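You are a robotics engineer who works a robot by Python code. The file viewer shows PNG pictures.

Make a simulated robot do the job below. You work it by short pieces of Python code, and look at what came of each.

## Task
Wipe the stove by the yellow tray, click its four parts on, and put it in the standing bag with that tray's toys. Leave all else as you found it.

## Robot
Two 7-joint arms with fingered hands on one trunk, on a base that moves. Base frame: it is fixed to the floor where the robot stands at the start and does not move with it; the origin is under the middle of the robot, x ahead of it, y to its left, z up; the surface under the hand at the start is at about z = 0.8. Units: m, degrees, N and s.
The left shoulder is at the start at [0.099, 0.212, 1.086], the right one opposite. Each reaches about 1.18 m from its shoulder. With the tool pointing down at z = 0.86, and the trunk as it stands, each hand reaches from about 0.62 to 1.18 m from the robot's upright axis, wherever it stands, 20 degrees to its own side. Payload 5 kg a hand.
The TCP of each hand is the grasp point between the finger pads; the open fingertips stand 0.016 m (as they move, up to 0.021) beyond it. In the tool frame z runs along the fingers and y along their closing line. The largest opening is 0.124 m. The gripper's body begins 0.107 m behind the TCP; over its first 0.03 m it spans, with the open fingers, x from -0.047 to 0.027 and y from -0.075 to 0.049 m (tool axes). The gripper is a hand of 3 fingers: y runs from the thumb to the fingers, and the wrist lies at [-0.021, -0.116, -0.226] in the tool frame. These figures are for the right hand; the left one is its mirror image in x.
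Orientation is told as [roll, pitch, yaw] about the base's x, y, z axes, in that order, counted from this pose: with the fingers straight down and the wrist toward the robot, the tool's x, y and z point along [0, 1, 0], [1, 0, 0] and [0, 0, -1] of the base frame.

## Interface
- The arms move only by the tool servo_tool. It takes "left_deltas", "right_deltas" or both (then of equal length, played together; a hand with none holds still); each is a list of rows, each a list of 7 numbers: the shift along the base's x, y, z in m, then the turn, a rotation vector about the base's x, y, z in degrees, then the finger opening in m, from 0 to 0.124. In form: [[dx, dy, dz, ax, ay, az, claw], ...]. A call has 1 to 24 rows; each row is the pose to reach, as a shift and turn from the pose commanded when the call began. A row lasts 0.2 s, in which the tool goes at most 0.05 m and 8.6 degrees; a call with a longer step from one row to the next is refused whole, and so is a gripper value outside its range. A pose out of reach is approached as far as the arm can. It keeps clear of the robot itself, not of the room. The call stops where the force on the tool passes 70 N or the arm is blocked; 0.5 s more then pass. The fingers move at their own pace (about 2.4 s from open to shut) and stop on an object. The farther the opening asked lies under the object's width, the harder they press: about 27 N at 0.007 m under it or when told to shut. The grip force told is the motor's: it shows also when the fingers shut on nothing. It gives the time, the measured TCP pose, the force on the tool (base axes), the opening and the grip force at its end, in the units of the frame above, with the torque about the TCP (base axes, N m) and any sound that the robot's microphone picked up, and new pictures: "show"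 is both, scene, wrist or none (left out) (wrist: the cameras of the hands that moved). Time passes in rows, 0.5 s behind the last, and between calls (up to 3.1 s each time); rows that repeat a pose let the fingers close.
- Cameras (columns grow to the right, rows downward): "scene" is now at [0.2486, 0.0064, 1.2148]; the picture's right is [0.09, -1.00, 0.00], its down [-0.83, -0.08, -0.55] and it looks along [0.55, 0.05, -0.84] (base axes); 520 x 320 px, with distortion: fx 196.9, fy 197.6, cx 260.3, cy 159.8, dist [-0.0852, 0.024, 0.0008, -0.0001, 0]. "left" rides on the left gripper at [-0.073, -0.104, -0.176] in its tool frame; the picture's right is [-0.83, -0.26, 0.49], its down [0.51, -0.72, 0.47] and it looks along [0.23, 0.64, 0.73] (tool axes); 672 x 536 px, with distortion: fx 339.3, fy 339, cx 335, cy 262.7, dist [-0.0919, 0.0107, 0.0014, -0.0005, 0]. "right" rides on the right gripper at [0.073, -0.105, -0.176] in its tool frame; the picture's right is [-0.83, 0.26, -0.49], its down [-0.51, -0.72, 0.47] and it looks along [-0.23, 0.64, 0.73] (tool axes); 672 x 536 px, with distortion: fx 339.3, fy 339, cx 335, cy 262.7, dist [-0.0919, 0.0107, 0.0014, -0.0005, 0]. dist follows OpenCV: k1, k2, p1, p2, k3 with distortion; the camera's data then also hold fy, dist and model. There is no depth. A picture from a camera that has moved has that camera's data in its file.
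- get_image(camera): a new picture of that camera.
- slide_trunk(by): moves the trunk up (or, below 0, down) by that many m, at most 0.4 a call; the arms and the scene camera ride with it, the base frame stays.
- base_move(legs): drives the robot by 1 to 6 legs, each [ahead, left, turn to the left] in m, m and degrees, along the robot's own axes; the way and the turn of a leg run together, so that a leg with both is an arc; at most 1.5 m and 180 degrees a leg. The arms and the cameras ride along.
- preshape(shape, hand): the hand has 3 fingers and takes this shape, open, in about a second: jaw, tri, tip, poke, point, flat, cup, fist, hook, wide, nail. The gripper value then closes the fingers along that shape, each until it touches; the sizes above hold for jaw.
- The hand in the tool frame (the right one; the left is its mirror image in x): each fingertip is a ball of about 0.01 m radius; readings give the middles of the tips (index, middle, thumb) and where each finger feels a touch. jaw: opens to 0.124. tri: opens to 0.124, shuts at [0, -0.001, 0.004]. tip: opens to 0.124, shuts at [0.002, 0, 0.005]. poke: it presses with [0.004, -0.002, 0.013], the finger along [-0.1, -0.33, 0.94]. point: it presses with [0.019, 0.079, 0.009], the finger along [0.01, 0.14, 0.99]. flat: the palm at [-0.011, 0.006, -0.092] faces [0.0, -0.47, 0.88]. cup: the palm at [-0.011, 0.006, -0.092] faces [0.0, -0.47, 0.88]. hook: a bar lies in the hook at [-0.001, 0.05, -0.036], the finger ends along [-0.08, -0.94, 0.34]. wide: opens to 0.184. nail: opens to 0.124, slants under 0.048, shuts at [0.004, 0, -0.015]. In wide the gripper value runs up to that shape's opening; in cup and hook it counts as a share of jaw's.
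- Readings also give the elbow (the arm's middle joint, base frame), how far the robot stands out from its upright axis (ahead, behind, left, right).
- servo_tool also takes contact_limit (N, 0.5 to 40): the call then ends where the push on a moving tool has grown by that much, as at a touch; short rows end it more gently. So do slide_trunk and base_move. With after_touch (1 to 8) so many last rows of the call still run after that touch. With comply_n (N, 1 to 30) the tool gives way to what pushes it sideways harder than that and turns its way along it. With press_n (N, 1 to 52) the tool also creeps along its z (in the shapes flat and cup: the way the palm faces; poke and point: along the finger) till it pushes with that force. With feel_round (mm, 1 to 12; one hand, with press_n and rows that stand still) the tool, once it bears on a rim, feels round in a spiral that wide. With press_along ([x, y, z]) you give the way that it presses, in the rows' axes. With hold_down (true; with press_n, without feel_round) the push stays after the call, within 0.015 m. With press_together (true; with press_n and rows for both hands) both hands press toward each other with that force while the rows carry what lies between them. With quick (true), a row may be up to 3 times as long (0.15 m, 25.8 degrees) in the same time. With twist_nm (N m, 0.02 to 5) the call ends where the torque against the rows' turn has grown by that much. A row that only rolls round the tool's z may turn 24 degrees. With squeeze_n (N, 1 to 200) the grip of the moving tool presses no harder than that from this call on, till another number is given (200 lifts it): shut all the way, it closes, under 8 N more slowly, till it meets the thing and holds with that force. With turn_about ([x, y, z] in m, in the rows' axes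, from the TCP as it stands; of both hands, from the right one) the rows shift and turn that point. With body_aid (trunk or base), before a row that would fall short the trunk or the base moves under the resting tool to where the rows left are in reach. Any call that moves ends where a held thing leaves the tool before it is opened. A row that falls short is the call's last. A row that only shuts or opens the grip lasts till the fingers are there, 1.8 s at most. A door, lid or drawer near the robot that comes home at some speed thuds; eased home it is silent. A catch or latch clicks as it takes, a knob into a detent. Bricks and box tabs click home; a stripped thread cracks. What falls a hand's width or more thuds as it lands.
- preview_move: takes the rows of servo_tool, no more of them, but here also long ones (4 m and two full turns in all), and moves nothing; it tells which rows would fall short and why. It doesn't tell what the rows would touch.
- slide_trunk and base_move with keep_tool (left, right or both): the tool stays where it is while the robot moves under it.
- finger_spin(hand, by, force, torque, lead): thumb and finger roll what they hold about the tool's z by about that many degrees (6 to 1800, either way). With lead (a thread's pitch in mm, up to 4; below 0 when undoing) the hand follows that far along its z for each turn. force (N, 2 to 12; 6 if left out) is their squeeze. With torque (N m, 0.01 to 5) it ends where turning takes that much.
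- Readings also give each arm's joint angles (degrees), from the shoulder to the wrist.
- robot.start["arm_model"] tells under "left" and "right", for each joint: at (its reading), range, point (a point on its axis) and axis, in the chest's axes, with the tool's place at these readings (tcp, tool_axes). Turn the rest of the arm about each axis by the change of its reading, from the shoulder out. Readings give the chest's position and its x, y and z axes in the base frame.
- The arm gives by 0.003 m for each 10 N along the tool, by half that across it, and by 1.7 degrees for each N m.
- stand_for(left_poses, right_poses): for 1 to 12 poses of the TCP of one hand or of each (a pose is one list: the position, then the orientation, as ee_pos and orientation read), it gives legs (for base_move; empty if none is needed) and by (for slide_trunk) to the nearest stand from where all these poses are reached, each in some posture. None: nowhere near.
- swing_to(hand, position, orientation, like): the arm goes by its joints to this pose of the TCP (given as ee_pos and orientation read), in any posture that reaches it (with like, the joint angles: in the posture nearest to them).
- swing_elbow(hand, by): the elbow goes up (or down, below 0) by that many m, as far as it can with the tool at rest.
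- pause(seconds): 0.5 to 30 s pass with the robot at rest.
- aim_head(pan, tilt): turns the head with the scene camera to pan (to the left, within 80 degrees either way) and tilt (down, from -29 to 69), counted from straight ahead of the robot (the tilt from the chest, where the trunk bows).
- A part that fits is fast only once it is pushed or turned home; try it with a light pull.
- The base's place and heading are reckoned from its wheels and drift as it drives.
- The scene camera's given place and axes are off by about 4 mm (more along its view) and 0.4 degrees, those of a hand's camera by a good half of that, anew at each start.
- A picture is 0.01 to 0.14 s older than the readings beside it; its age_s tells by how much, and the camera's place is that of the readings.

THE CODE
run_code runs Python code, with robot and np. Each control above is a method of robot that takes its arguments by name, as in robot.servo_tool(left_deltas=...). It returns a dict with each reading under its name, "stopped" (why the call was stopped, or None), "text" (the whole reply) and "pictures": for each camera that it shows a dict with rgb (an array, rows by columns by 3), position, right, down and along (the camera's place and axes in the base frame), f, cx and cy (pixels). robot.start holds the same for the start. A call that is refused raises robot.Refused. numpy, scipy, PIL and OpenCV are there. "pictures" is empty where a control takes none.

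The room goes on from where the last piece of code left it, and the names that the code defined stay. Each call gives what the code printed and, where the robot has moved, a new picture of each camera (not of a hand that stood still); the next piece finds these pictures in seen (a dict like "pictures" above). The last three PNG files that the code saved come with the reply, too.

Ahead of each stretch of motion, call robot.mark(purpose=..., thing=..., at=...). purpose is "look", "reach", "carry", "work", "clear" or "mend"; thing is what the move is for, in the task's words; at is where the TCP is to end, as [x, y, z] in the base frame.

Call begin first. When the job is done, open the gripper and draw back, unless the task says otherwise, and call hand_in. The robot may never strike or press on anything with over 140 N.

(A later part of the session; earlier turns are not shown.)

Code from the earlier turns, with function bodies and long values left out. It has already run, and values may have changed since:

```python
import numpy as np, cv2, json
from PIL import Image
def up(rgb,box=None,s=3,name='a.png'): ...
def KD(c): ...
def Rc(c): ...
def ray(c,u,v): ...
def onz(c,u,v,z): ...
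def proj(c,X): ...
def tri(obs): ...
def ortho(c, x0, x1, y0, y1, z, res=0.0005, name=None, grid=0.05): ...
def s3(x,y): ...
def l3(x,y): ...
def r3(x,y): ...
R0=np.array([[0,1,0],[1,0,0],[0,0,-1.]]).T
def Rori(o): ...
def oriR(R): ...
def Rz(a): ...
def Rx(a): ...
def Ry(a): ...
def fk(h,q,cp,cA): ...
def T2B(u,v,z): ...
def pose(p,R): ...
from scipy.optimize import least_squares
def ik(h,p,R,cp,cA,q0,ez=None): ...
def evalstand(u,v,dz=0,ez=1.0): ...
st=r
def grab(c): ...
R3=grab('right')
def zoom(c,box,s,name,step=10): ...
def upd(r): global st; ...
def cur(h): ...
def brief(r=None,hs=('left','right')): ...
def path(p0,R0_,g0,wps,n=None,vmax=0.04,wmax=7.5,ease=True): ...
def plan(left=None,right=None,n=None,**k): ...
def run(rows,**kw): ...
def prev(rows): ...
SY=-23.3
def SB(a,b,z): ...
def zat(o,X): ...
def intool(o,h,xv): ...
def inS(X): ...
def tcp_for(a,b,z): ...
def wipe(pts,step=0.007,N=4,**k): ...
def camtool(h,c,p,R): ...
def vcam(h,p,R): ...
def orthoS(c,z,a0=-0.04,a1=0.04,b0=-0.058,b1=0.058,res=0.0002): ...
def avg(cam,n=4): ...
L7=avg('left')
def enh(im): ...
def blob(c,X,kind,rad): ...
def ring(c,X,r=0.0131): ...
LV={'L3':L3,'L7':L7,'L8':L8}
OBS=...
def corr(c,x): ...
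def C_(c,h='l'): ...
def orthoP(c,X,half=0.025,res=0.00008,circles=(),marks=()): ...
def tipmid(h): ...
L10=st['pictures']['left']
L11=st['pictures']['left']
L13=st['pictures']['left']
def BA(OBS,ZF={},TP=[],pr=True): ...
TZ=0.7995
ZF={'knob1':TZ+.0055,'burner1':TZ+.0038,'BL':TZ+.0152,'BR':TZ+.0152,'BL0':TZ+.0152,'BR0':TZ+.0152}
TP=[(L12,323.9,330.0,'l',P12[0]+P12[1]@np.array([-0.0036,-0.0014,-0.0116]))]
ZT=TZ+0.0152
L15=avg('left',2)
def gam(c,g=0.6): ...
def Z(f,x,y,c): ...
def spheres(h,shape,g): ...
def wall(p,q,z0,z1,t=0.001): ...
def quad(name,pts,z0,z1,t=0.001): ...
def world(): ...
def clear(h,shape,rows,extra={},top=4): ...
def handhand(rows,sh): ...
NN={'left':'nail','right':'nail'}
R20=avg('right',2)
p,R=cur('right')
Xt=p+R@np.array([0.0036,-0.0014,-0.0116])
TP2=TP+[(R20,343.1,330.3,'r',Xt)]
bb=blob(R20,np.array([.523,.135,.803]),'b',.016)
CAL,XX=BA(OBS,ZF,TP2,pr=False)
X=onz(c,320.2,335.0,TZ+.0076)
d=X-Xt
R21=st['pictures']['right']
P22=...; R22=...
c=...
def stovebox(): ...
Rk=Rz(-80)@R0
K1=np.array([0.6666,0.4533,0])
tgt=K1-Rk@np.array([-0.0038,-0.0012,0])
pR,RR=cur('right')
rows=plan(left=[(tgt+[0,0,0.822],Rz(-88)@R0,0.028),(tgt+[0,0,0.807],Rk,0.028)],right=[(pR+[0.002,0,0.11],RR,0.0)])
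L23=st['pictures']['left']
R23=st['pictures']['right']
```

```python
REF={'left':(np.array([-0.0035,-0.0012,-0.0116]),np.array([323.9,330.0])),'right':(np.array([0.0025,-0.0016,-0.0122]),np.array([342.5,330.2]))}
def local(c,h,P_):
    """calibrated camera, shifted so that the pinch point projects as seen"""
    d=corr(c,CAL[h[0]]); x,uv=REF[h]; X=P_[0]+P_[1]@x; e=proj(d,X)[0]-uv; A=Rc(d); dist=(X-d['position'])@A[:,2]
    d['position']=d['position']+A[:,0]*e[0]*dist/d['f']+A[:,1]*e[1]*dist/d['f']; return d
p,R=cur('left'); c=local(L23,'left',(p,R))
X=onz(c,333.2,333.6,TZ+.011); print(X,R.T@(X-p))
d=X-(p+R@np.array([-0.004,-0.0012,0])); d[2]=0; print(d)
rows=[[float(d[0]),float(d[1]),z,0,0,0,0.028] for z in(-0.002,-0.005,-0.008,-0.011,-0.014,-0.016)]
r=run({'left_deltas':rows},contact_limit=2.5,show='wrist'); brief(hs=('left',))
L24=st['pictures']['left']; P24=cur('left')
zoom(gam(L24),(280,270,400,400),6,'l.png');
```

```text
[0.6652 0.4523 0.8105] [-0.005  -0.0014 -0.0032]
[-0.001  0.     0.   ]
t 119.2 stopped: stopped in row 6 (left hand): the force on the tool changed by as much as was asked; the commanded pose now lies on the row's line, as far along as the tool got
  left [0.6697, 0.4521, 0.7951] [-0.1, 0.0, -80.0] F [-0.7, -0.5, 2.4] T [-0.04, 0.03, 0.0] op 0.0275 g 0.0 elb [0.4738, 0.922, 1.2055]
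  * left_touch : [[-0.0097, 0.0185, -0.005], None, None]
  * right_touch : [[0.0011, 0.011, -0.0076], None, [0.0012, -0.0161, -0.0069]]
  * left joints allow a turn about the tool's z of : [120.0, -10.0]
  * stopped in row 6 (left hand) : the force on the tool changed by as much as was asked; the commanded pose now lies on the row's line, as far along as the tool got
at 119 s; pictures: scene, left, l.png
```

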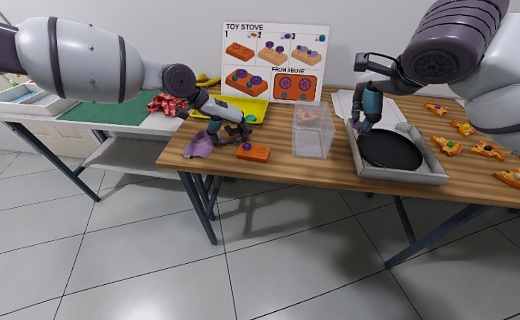

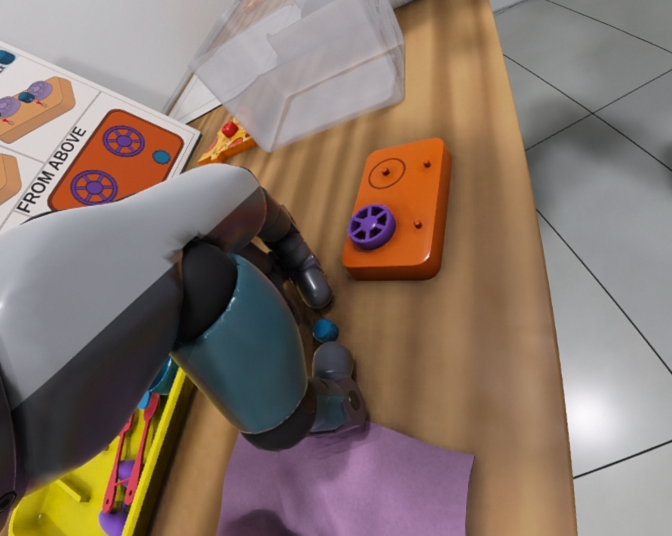

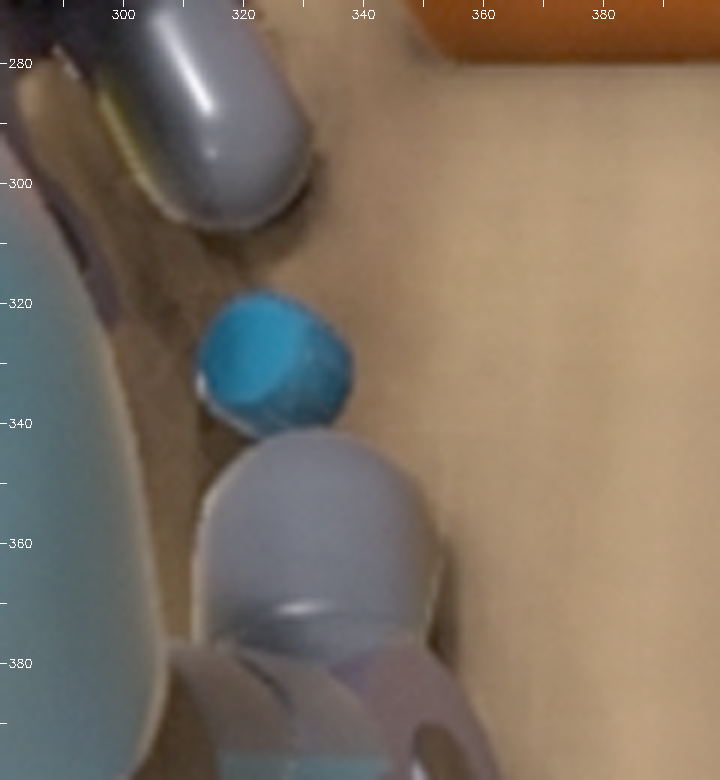

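```python
X=onz(local(L24,'left',P24),321.3,327.3,TZ+.011); print(P24[1].T@(X-P24[0]))
robot.mark(purpose="work", thing="knob", at=[0.6697,0.4521,0.795])
r=run({'left_deltas':[[0,0,0,0,0,0,0.0]]*3},press_n=2,squeeze_n=6,show='wrist'); brief(hs=('left',)); print(st['left_fingertips'])
L25=st['pictures']['left']; P25=cur('left')
zoom(gam(L25),(280,270,400,400),6,'a.png')
if st['left_opening']>0.005:
    robot.mark(purpose="carry", thing="knob", at=[0.67,0.452,0.82])
    r=run({'left_deltas':[[0,0,z,0,0,0,0.0] for z in(0.004,0.011,0.019,0.027)]},show='wrist'); brief(hs=('left',)); print(st['left_fingertips'])
    L26=st['pictures']['left']; P26=cur('left')
    zoom(gam(L26),(280,270,400,400),6,'l.png');
```

```text
[-0.0041 -0.0011 -0.0154]
t 121.3 stopped: None
  left [0.6693, 0.4525, 0.7941] [-0.1, 0.0, -80.0] F [1.4, 1.0, 2.4] T [-0.06, 0.04, -0.01] op 0.0068 g 5.7 elb [0.4731, 0.9224, 1.2058]
  * left_mean force : [-0.01, 0.14, 1.31]
  * left_touch : [[-0.0047, 0.0057, -0.0101], None, [-0.0002, -0.0073, -0.0132]]
  * right_mean force : [-0.04, -0.15, 0.01]
  * right_touch : [[0.0025, 0.0108, -0.0077], None, [0.0011, -0.0164, -0.0075]]
  * left joints allow a turn about the tool's z of : [120.0, -10.0]
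[[-0.0058, 0.0112, -0.0154], [0.0124, -0.004, -0.0656], [-0.0034, -0.0158, -0.0166]]
t 122.6 stopped: None
  left [0.6685, 0.4519, 0.8213] [-0.1, 0.0, -80.0] F [0.7, 1.0, 1.5] T [-0.05, -0.04, 0.05] op 0.0067 g 5.8 elb [0.4652, 0.927, 1.2187]
  * left_touch : [[-0.0025, 0.0051, -0.0124], None, [-0.0016, -0.0067, -0.0131]]
  * right_touch : [[0.0015, 0.0106, -0.0079], None, [0.0009, -0.0157, -0.0069]]
  * left joints allow a turn about the tool's z of : [120.0, -10.0]
[[-0.0058, 0.0112, -0.0154], [0.0133, -0.0039, -0.0699], [-0.0034, -0.0158, -0.0166]]
at 123 s; pictures: scene, left, a.png, l.png
```

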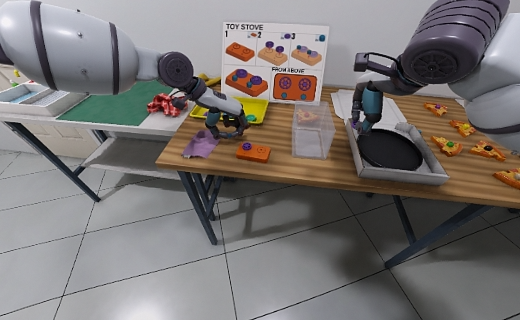

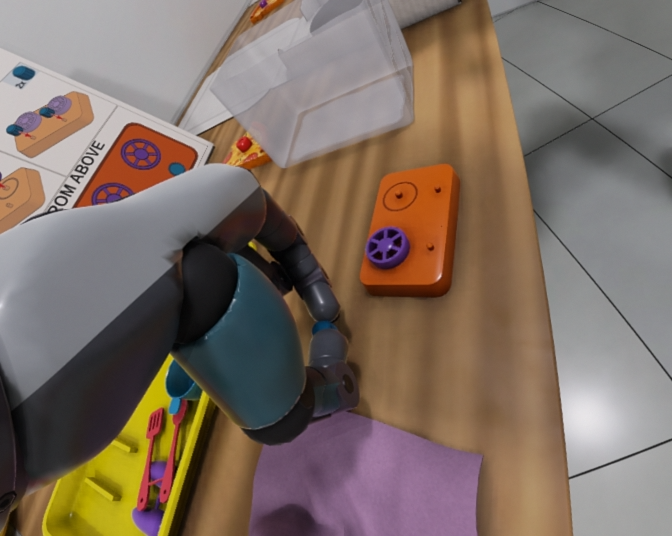

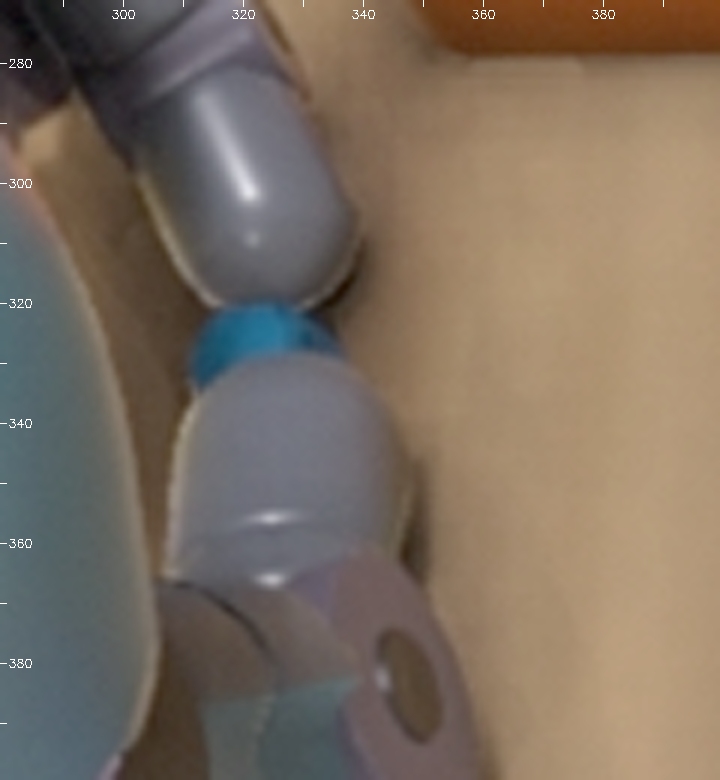

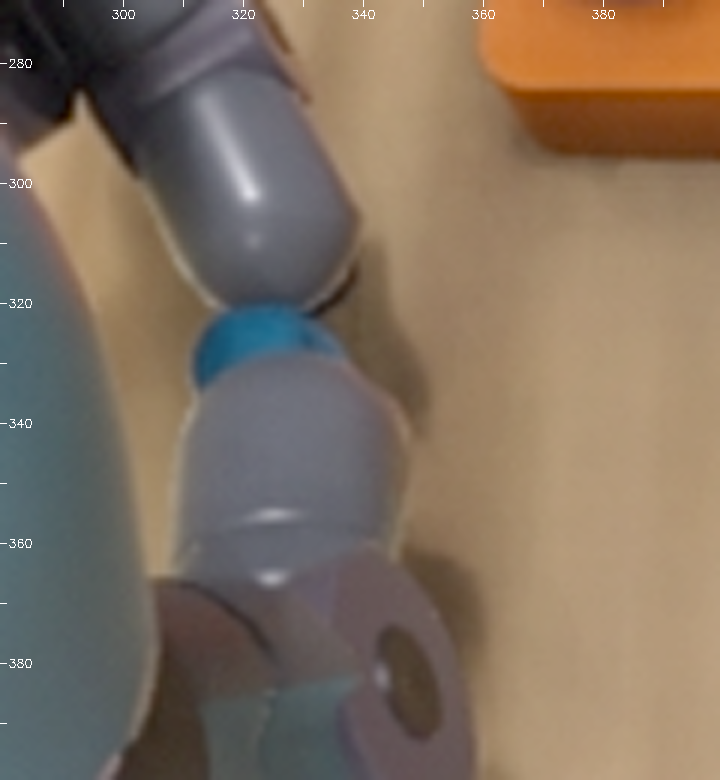

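```python
c=local(L26,'left',P26); BRl=ring(c,np.r_[XX['BR'][:2],ZT])[0]; print(BRl)
c=local(R23,'right',cur('right')); print(ring(c,np.r_[XX['BR'][:2],ZT]) [0])
c=local(R22,'right',P22); hub=onz(c,339.3,333.7,P22[0][2]+0.0073); hubR=P22[1].T@(hub-P22[0]); print(hubR)
pR,RR=cur('right'); pL,RL=cur('left')
Ri=Rz(15)@R0@Rx(3.0)
tgt=np.array([0.6006,0.3624,0])-(Ri@hubR)*[1,1,0]+[0,0,0.828]
rows=plan(right=[(np.array([0.535,0.21,0.95]),Rz(-10)@R0,0.0),(np.array([0.575,0.335,0.935]),Rz(5)@R0@Rx(2),0.0),(tgt+[-0.003,-0.002,0.05],Ri,0.0),(tgt,Ri,0.0)],vmax=0.028)
N=len(rows['right_deltas'])
lr=path(pL,RL,0.0,[(np.array([0.675,0.535,0.845]),Rz(-88)@R0,0.0)],n=6)
rows['left_deltas']=lr+[lr[-1]]*(N-6)
prev(rows); clear('right','nail',rows,stovebox()); handhand(rows,NN)
```

```text
[0.6013 0.3605 0.8147]
[0.6053 0.363  0.8147]
[ 0.0018 -0.0019 -0.0073]
14 rows: every row is in reach
left fingertips at the last pose, as now bent (base frame): [[0.67, 0.524, 0.86], [0.689, 0.54, 0.915], [0.672, 0.551, 0.862]]
right fingertips at the last pose, as now bent (base frame): [[0.618, 0.37, 0.842], [0.604, 0.348, 0.895], [0.579, 0.358, 0.846]]
right clearance [('stove', (0.0162, 'itip', 13)), ('burnerL', (0.0204, 'itip', 13)), ('bag1', (0.0356, 'itip', 1)), ('bag0', (0.0358, 'itip', 1))]
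hand-hand (0.0755, 'iPIP', 'iPIP', 12)
at 123 s; pictures: scene
```

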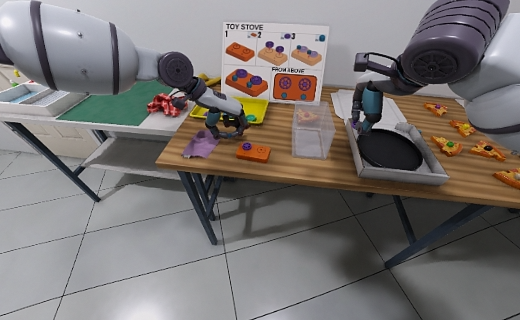

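```python
robot.mark(purpose="carry", thing="second burner", at=[float(x) for x in tgt])
r=run(rows,show='wrist'); brief()
R27=avg('right',2); L27=avg('left',3); PR27=cur('right'); PL27=cur('left')
zoom(gam(R27),(250,250,410,430),6,'r.png');
u,v=proj(C_(L27),tgt)[0]; print(u,v)
zoom(gam(L27),(int(u)-60,int(v)-50,int(u)+70,int(v)+80),8,'l.png');
```

```text
t 125.9 stopped: None
  left [0.6751, 0.5343, 0.8446] [0.1, -0.1, -88.0] F [0.0, -0.1, 0.3] T [-0.02, 0.02, -0.03] op 0.0067 g 5.8 elb [0.4297, 0.9854, 1.1854]
  right [0.6027, 0.361, 0.8288] [0.1, 3.0, 15.0] F [0.4, -1.4, 0.1] T [0.04, 0.01, -0.05] op 0.0188 g 3.2 elb [0.2862, -0.0566, 0.9588]
  * left_touch : [[-0.003, 0.0049, -0.0131], None, [-0.002, -0.0058, -0.012]]
  * right_touch : [[0.0018, 0.0107, -0.0064], None, [0.001, -0.0157, -0.0061]]
  * left joints allow a turn about the tool's z of : [150.0, -30.0]
  * right joints allow a turn about the tool's z of : [150.0, -210.0]
362.66110764138267 146.15862253753963
at 126 s; pictures: scene, right, left, r.png, l.png
```

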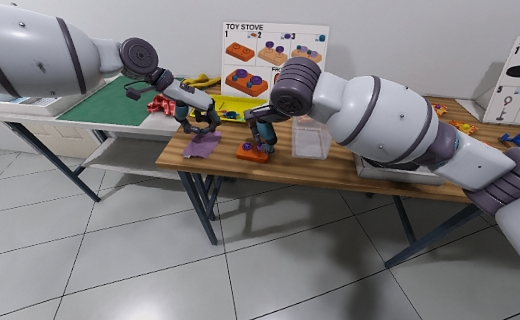

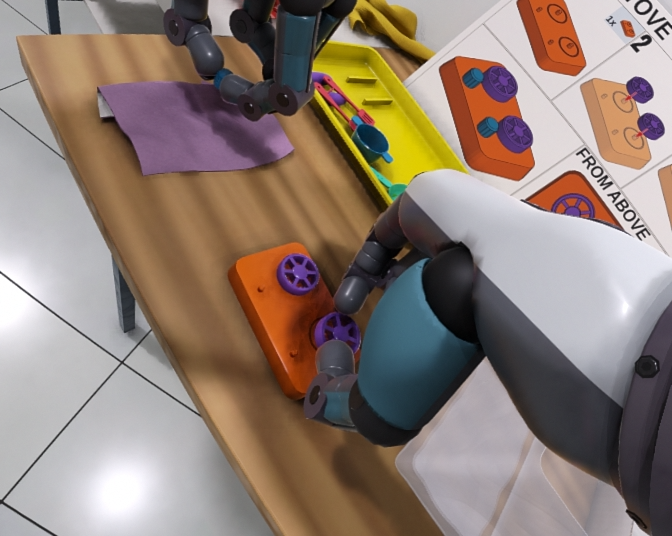

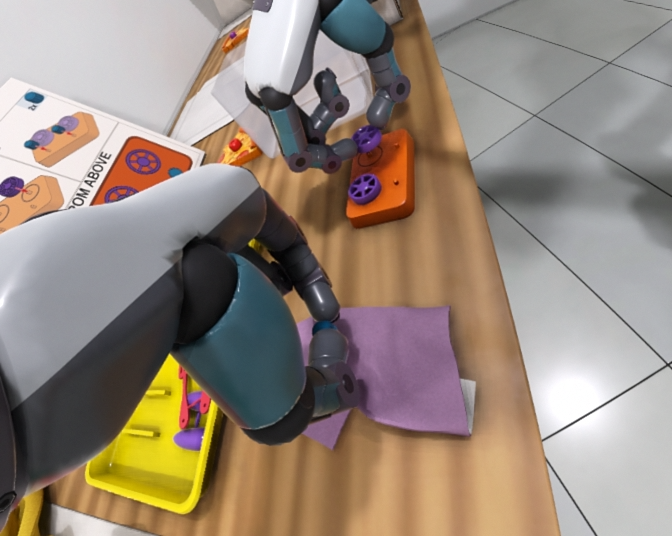

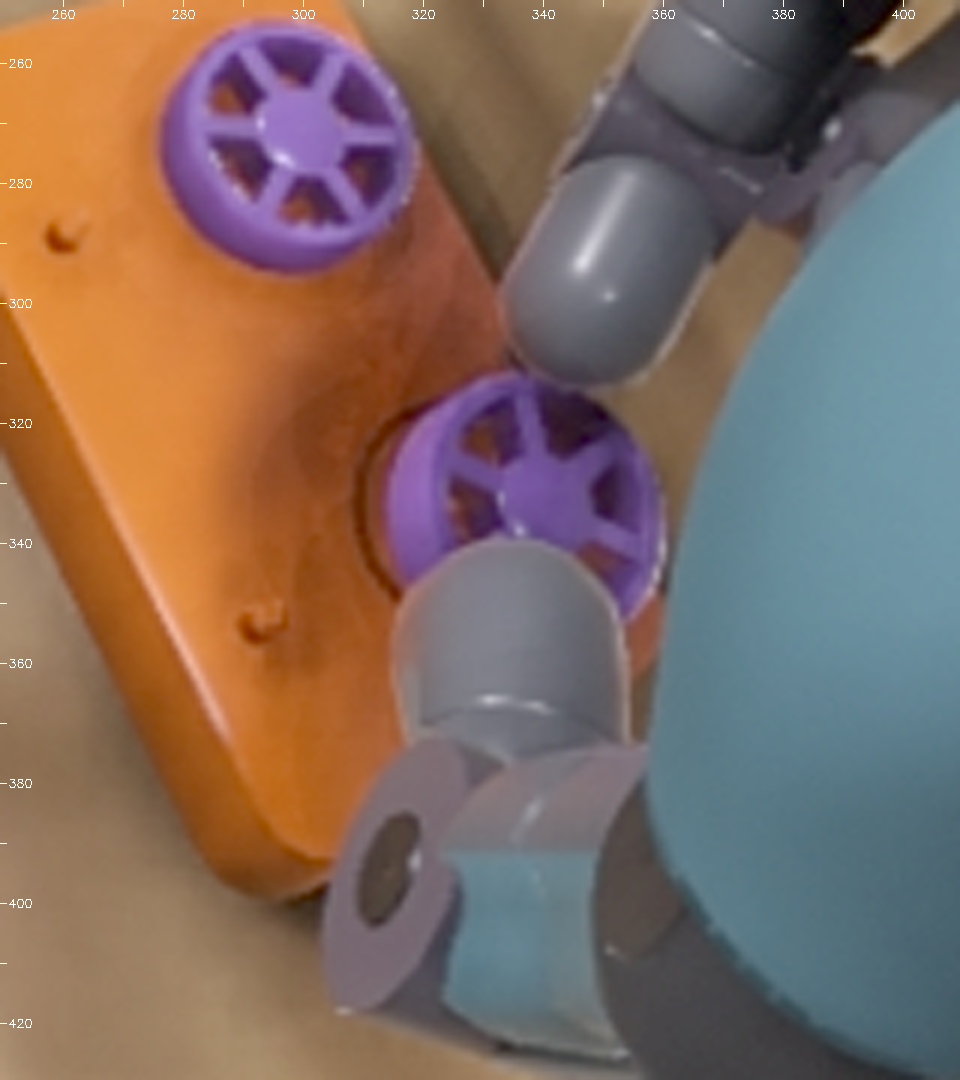

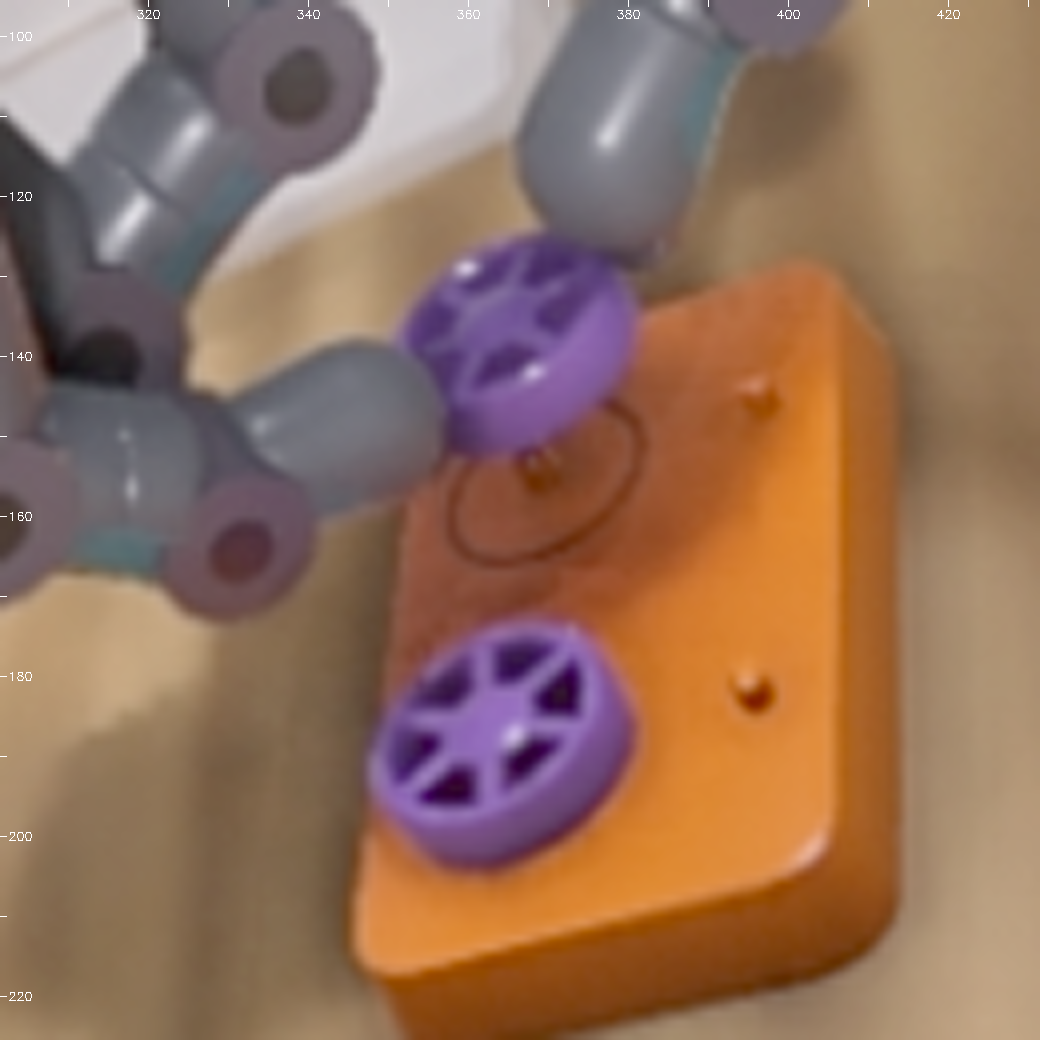

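```python
FE={'hubL':(0.0098,0.0228,0.0076),'hubR':(0.0098,-0.0228,0.0076),'KL':(-0.019,0.0228,0.0042),'KR':(-0.019,-0.0228,0.0042),'BR':(0.0098,-0.0228,0.0042),'ringR':(0.0098,-0.0228,0),'KLb':(-0.019,0.0228,0),'KRb':(-0.019,-0.0228,0),'knobL':(-0.019,0.0228,0.011)}
def stovefit(c,pts):
    def f(v): return np.concatenate([proj(c,np.r_[v[:2],ZT]+Rz(v[2])@np.array(FE[k]))[0]-uv for k,uv in pts.items()])
    s=least_squares(f,[0.602,0.386,-23.3],x_scale=[.001,.001,1]); print('stove',s.x,'res',f(s.x).round(1))
    o=np.r_[s.x[:2],ZT]; Q=Rz(s.x[2]); d=dict(c); d['position']=Q.T@(c['position']-o)
    d['right'],d['down'],d['along']=(Q.T@Rc(c)).T
    return d,o,s.x[2]
def overlay(c,items,box,s,name):
    x0,y0,x1,y1=box; im=cv2.resize(gam(c)['rgb'][y0:y1,x0:x1],None,fx=s,fy=s,interpolation=cv2.INTER_CUBIC).copy()
    th=np.linspace(0,2*np.pi,90)
    for X,Q,r_,col in items:
        uv=(proj(c,np.array(X)+(Q@np.stack([np.cos(th),np.sin(th),0*th])*r_).T)-[x0,y0]+.5)*s-.5
        cv2.polylines(im,[np.round(uv*8).astype(np.int32)],True,col,1,cv2.LINE_AA,3)
    if name: Image.fromarray(im).save(name)
    return im
cr,oR,yR=stovefit(local(R27,'right',PR27),{'hubL':(299.5,271.3),'KL':(261.0,286.5),'KR':(294.0,351.8)})
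cl,oL,yL=stovefit(C_(L27),{'hubL':(362.2,185.7),'KL':(394.8,180.5),'KR':(395.7,143.5),'BR':(368.3,152.2),'ringR':(369.2,155.0)})
H,e=tri([(cr,339.3,333.7),(cl,364.6,135.0)]); print(H,e,'single',onz(cr,339.3,333.7,PR27[0][2]+.0073-ZT))
I3=np.eye(3); Y=(255,255,0); Cy=(0,255,255)
def burner(H,Q): return [(H,Q,.014,Y),(H,Q,.0117,Y),(H-Q[:,2]*.0076,Q,.014,Cy),(H,Q,.0003,Y)]
it=burner(H,I3)+burner(np.array(FE['hubL']),I3)+[(FE[k],I3,.0018,Y) for k in('KL','KR','BR')]+[(FE['ringR'],I3,.0128,Y)]
overlay(cr,it,(250,245,370,370),8,'r.png'); overlay(cl,it,(335,115,415,215),10,'l.png');
```

```text
stove [  0.6063   0.3892 -22.7974] res [-0.2  0.3  0.3  0.5 -0.2 -0.7]
stove [  0.6016   0.3859 -23.5767] res [-0.   0.3 -0.4 -0.4  0.5 -0.3 -0.5  0.1  0.5  0.4]
[ 0.0054 -0.0269  0.0211] [0.0001, 0.0001] single [ 0.0054 -0.0269  0.0214]
at 126 s; pictures: r.png, l.png
```

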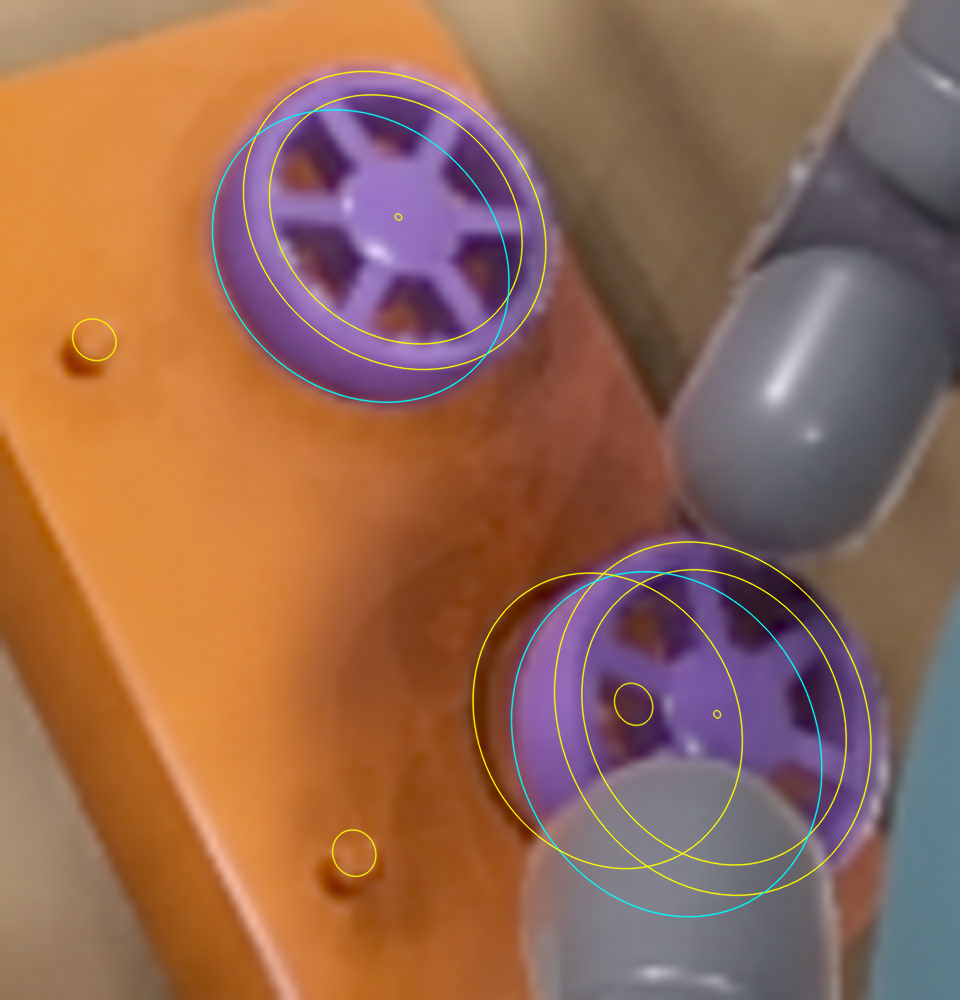

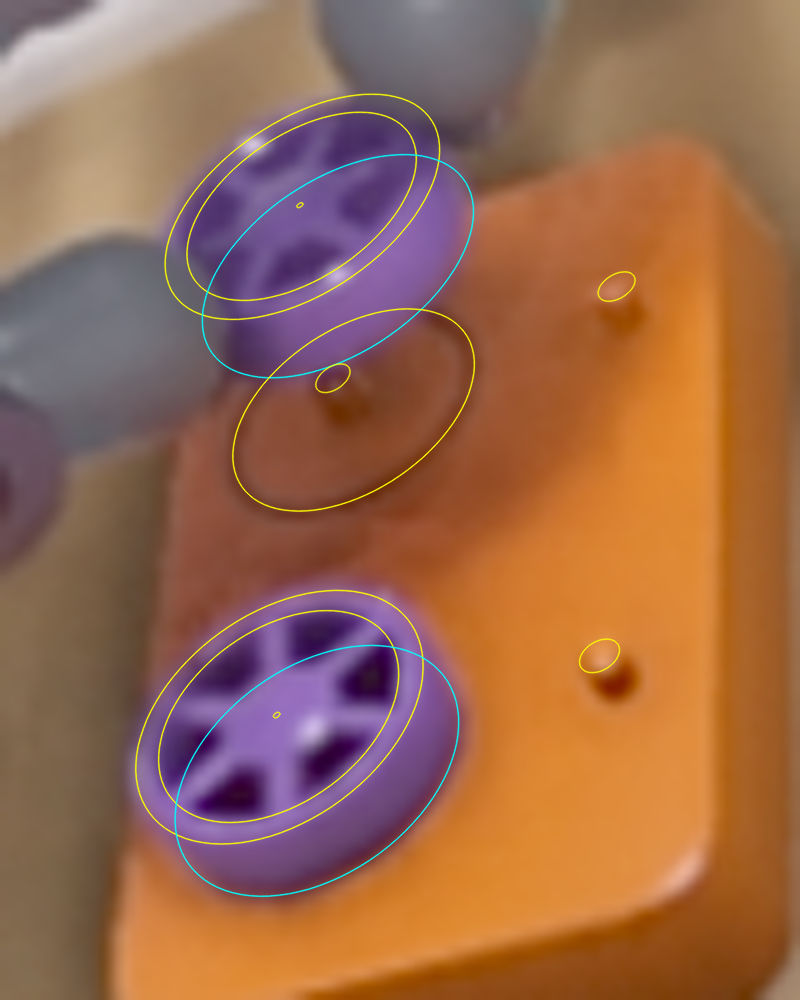

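```python
d=Rz(yR)@np.array([0.0041,0.0043,0])
r=run({'right_deltas':[[float(d[0]*t),float(d[1]*t),z,0,0,0,0.0] for t,z in((.6,-0.002),(1,-0.005),(1,-0.0073))]},show='wrist'); brief(hs=('right',))
R28=avg('right',3); L28=avg('left',3); PR28=cur('right')
zoom(gam(R28),(250,245,370,370),8,'r.png');
zoom(gam(L28),(335,115,415,215),10,'l.png');
```

```text
t 126.8 stopped: None
  right [0.6066, 0.3622, 0.8217] [0.1, 3.0, 15.0] F [0.4, -0.4, 0.3] T [-0.01, 0.0, 0.01] op 0.0188 g 3.3 elb [0.2884, -0.048, 0.9565]
  * left_touch : [[-0.0025, 0.0043, -0.0118], None, [-0.0013, -0.0071, -0.0148]]
  * right_touch : [[0.0015, 0.011, -0.0073], None, [-0.0003, -0.0163, -0.0057]]
  * right joints allow a turn about the tool's z of : [150.0, -210.0]
at 127 s; pictures: scene, right, r.png, l.png
```

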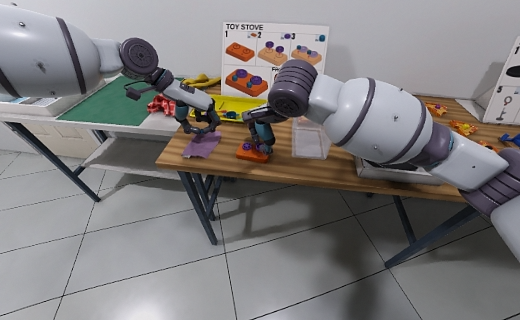

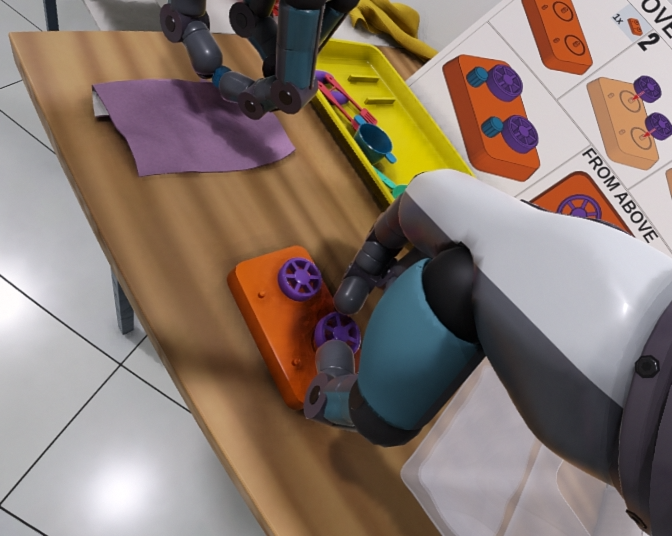

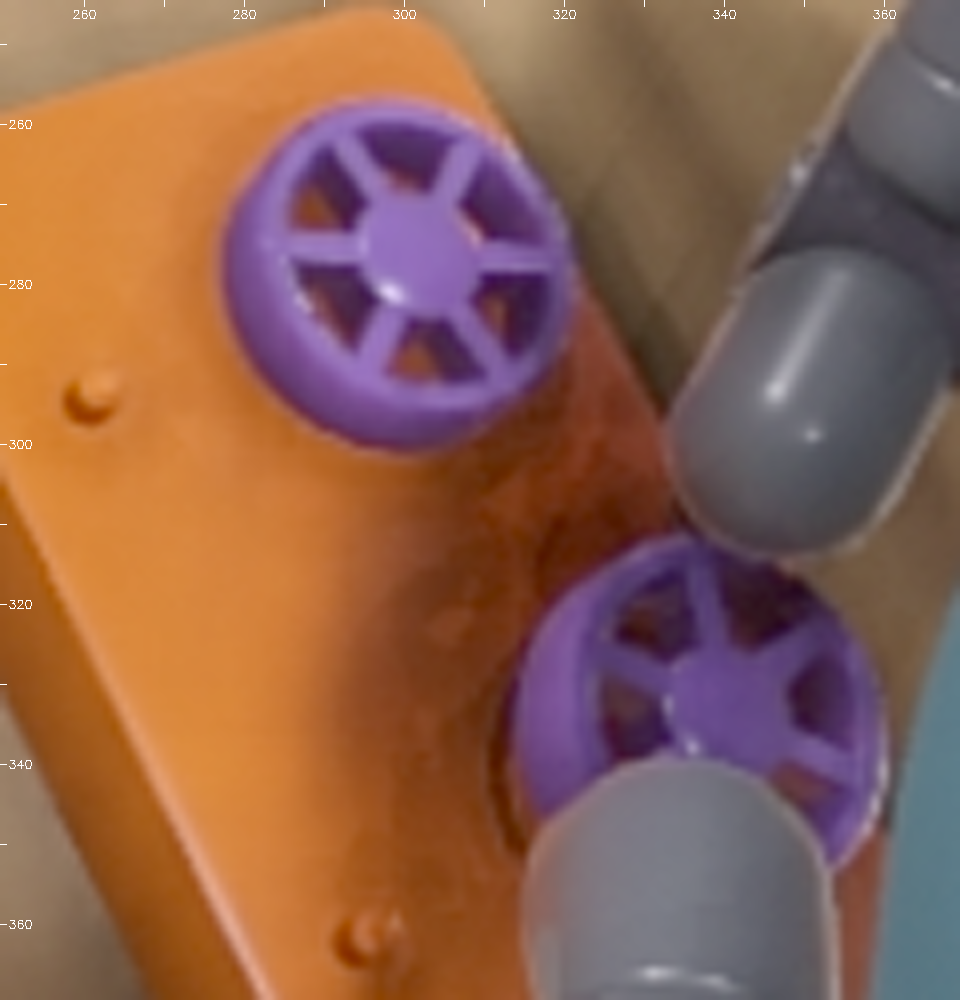

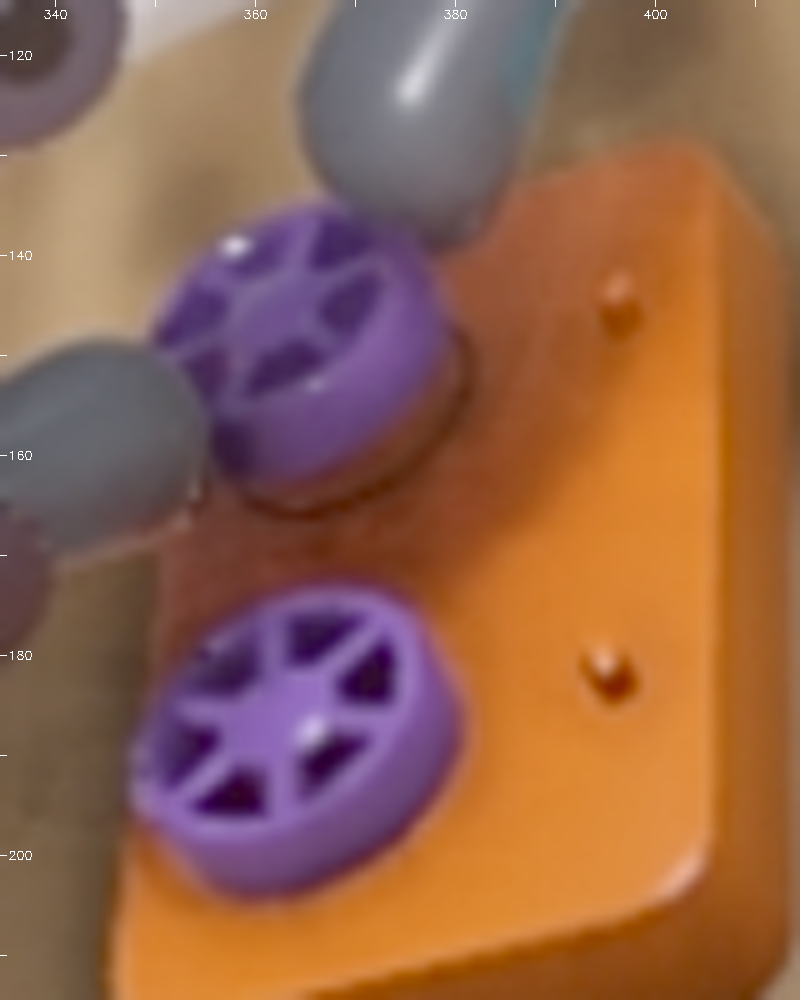

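```python
cr,oR,yR=stovefit(local(R28,'right',PR28),{'hubL':(301.6,276.3),'KL':(262.3,292.6),'KR':(296.7,360.3)})
cl,oL,yL=stovefit(C_(L28),{'hubL':(362.2,185.7),'KL':(394.8,180.5),'KR':(395.9,143.5),'ringR':(369.2,155.0)})
H,e=tri([(cr,340.0,333.7),(cl,362.3,145.9)]); print(H,e,'single',onz(cr,340,333.7,PR28[0][2]+.0073-ZT))
it=burner(H,I3)+burner(np.array(FE['hubL']),I3)+[(FE[k],I3,.0018,Y) for k in('KL','KR','BR')]+[(FE['ringR'],I3,.0128,Y)]
overlay(cr,it,(250,245,370,370),8,'r.png'); overlay(cl,it,(335,115,415,215),10,'l.png');
```

```text
stove [  0.6039   0.387  -22.5287] res [ 0.2 -0.1 -0.1  0.2 -0.  -0.1]
stove [  0.6016   0.3857 -23.3983] res [-0.   0.4 -0.4 -0.4  0.1 -0.3  0.3  0.4]
[ 0.0103 -0.0216  0.0143] [0.0001, 0.0001] single [ 0.0102 -0.0216  0.0143]
at 127 s; pictures: r.png, l.png
```

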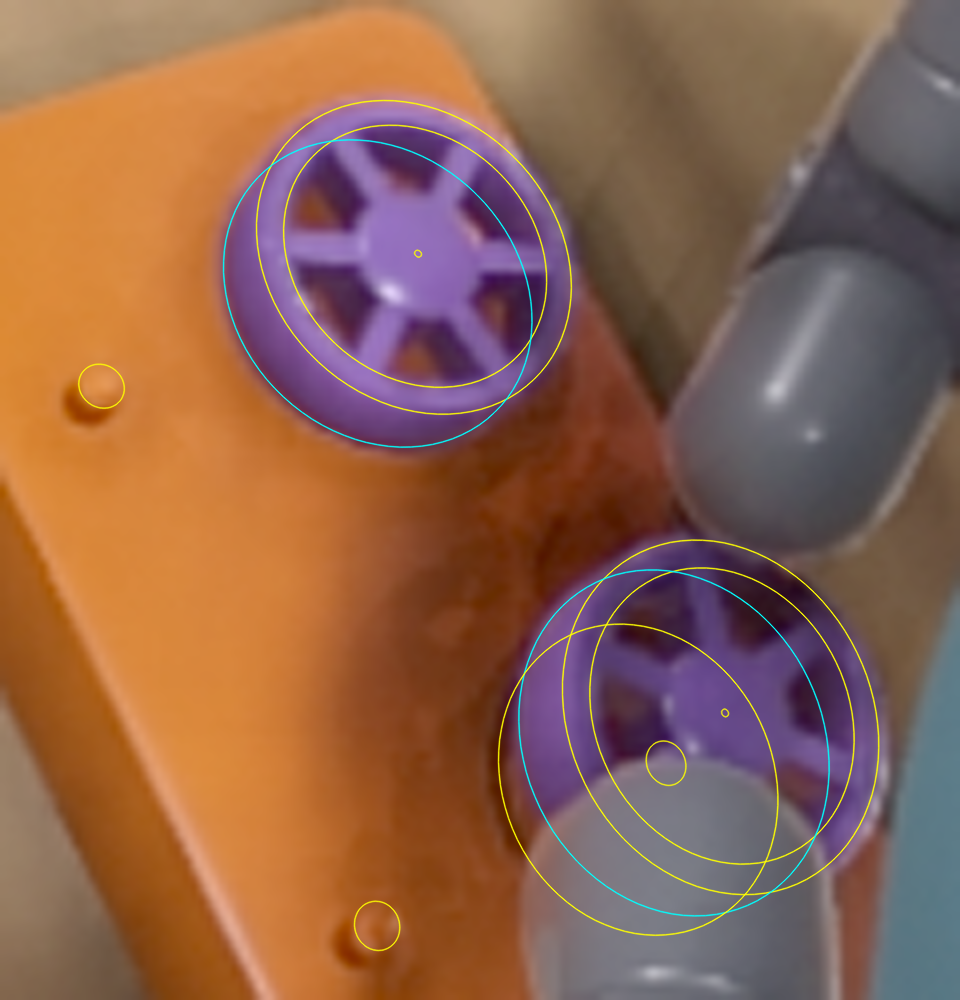

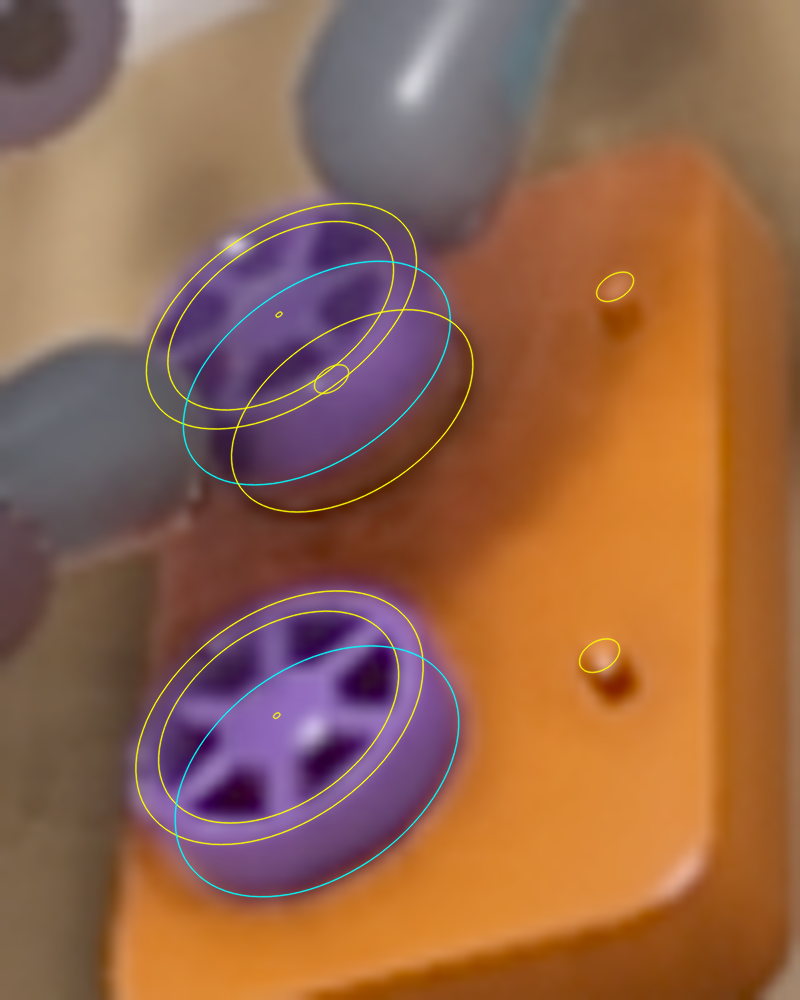

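```python
robot.mark(purpose="work", thing="second burner (click on the stove)", at=[0.606,0.361,0.814])
d=Rz(yR)@np.array([-0.0005,-0.0011,0])
rows=[[float(d[0]),float(d[1]),z,0,0,0,0.0] for z in(-0.0005,-0.0017,-0.003,-0.0045,-0.006,-0.0075,-0.0088)]
r=run({'right_deltas':rows},contact_limit=6,show='wrist'); brief(hs=('right',))
R29=avg('right',2); L29=avg('left',2); PR29=cur('right')
zoom(gam(R29),(250,245,370,370),8,'r.png');
zoom(gam(L29),(335,115,415,215),10,'l.png');
```

```text
t 128.5 stopped: None
  right [0.6064, 0.3624, 0.8138] [0.0, 3.0, 15.0] F [0.6, -0.9, 2.6] T [-0.02, 0.0, -0.01] op 0.0193 g 3.2 elb [0.2819, -0.0553, 0.9566]
  * left_touch : [[-0.002, 0.004, -0.0124], None, [-0.0019, -0.007, -0.0145]]
  * right_touch : [[0.0003, 0.0107, -0.0073], None, [0.0012, -0.0157, -0.0074]]
  * right joints allow a turn about the tool's z of : [120.0, -210.0]
  * heard : snap
at 128 s; pictures: scene, right, r.png, l.png
```

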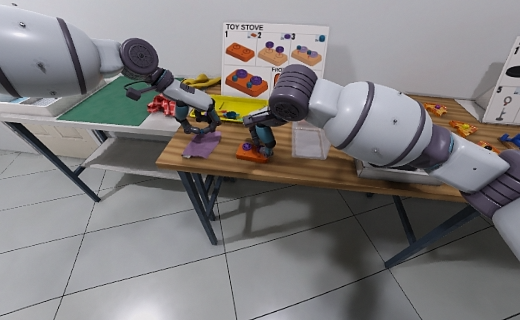

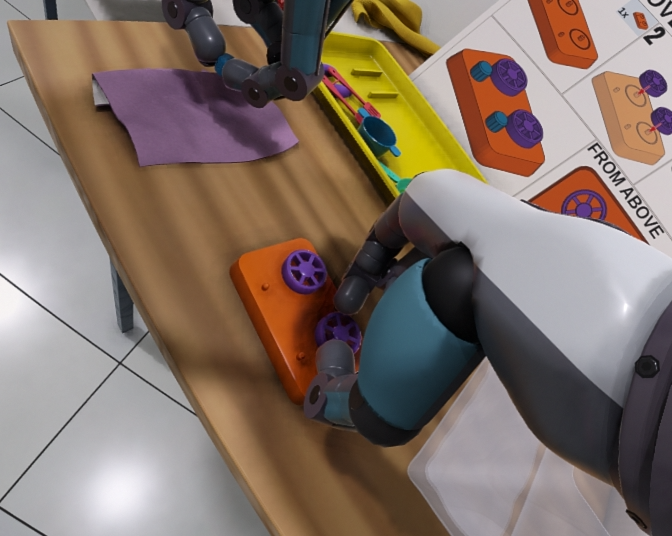

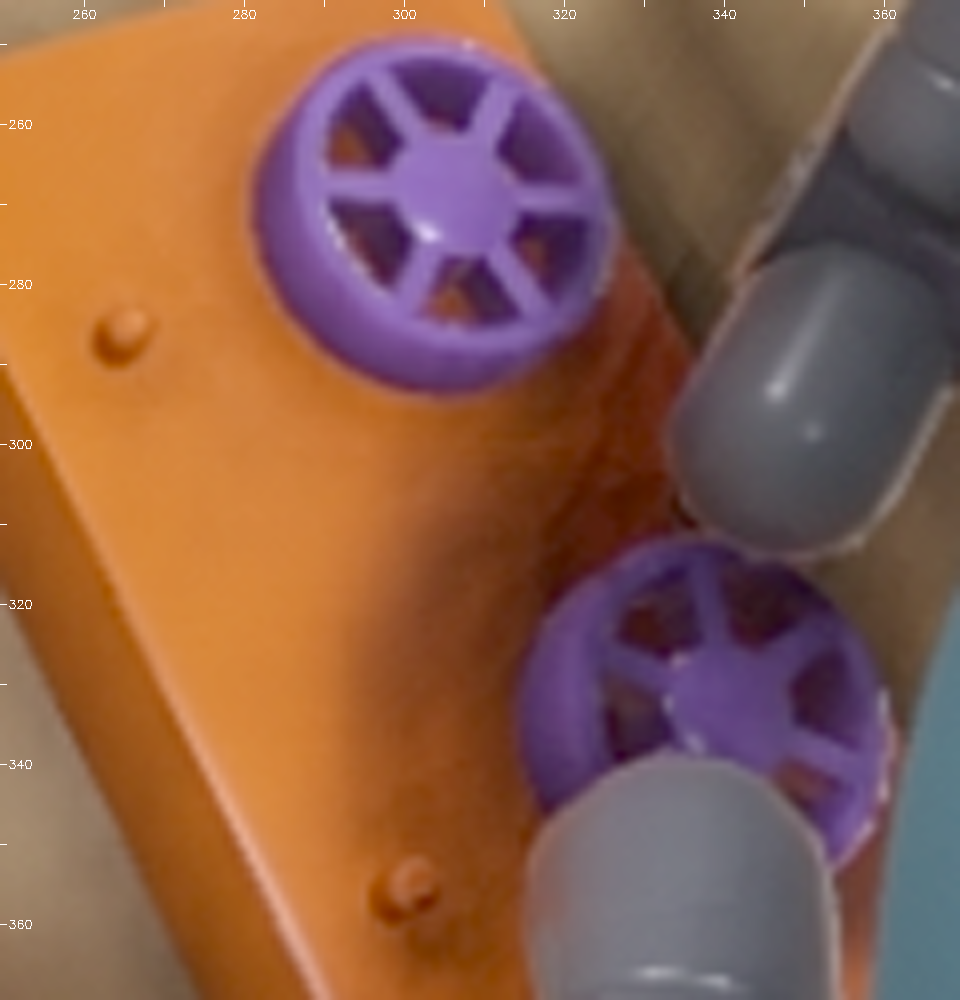

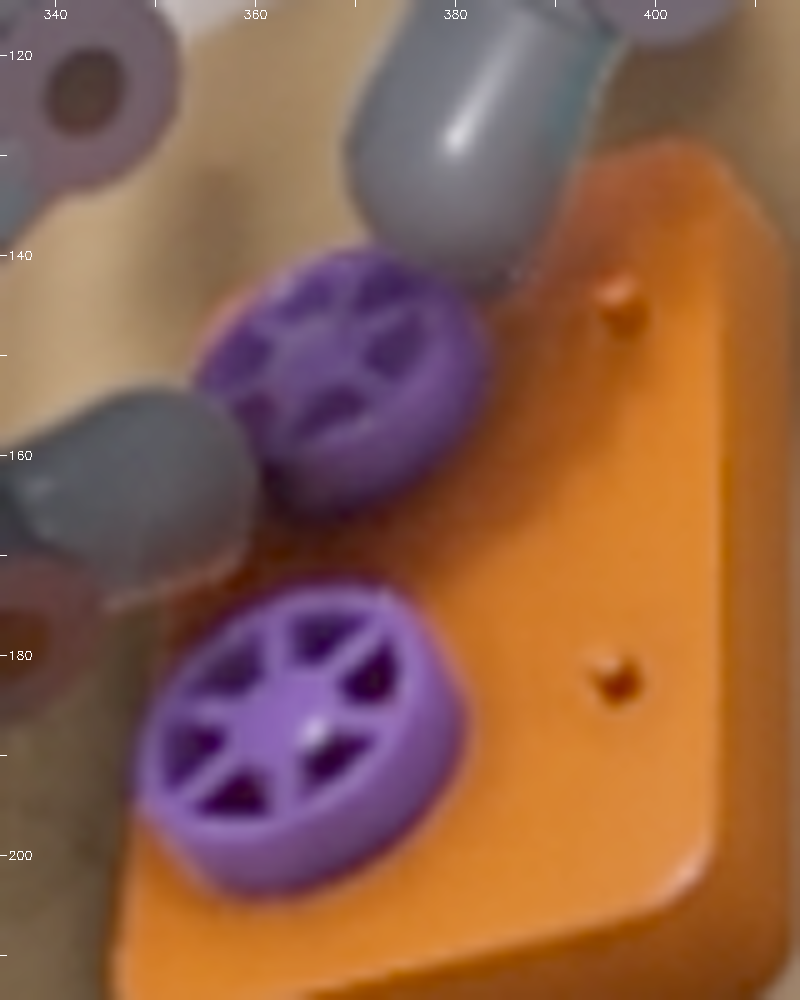

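```python
r=run({'right_deltas':[[0,0,z,0,0,0,0.0] for z in(0.002,0.004,0.0055)]},show='wrist'); brief(hs=('right',))
R30=st['pictures']['right']; L30=grab('left')
a=overlay(R29,[],(250,245,370,370),5,None); b=overlay(R30,[],(250,245,370,370),5,None); Image.fromarray(np.hstack([a,b])).save('r.png')
a=overlay(L29,[],(335,115,425,235),6,None); b=overlay(L30,[],(335,115,425,235),6,None); Image.fromarray(np.hstack([a,b])).save('l.png')
```

```text
t 129.3 stopped: None
  right [0.6055, 0.3614, 0.8179] [0.1, 3.0, 15.0] F [0.5, -0.2, 0.0] T [0.01, -0.02, 0.0] op 0.0192 g 2.5 elb [0.2851, -0.0545, 0.96]
  * left_touch : [[-0.0015, 0.0045, -0.012], None, [-0.003, -0.0069, -0.0153]]
  * right_touch : [[0.001, 0.0112, -0.0079], None, [0.0014, -0.0157, -0.0061]]
  * right joints allow a turn about the tool's z of : [120.0, -210.0]
at 129 s; pictures: scene, right, r.png, l.png
```

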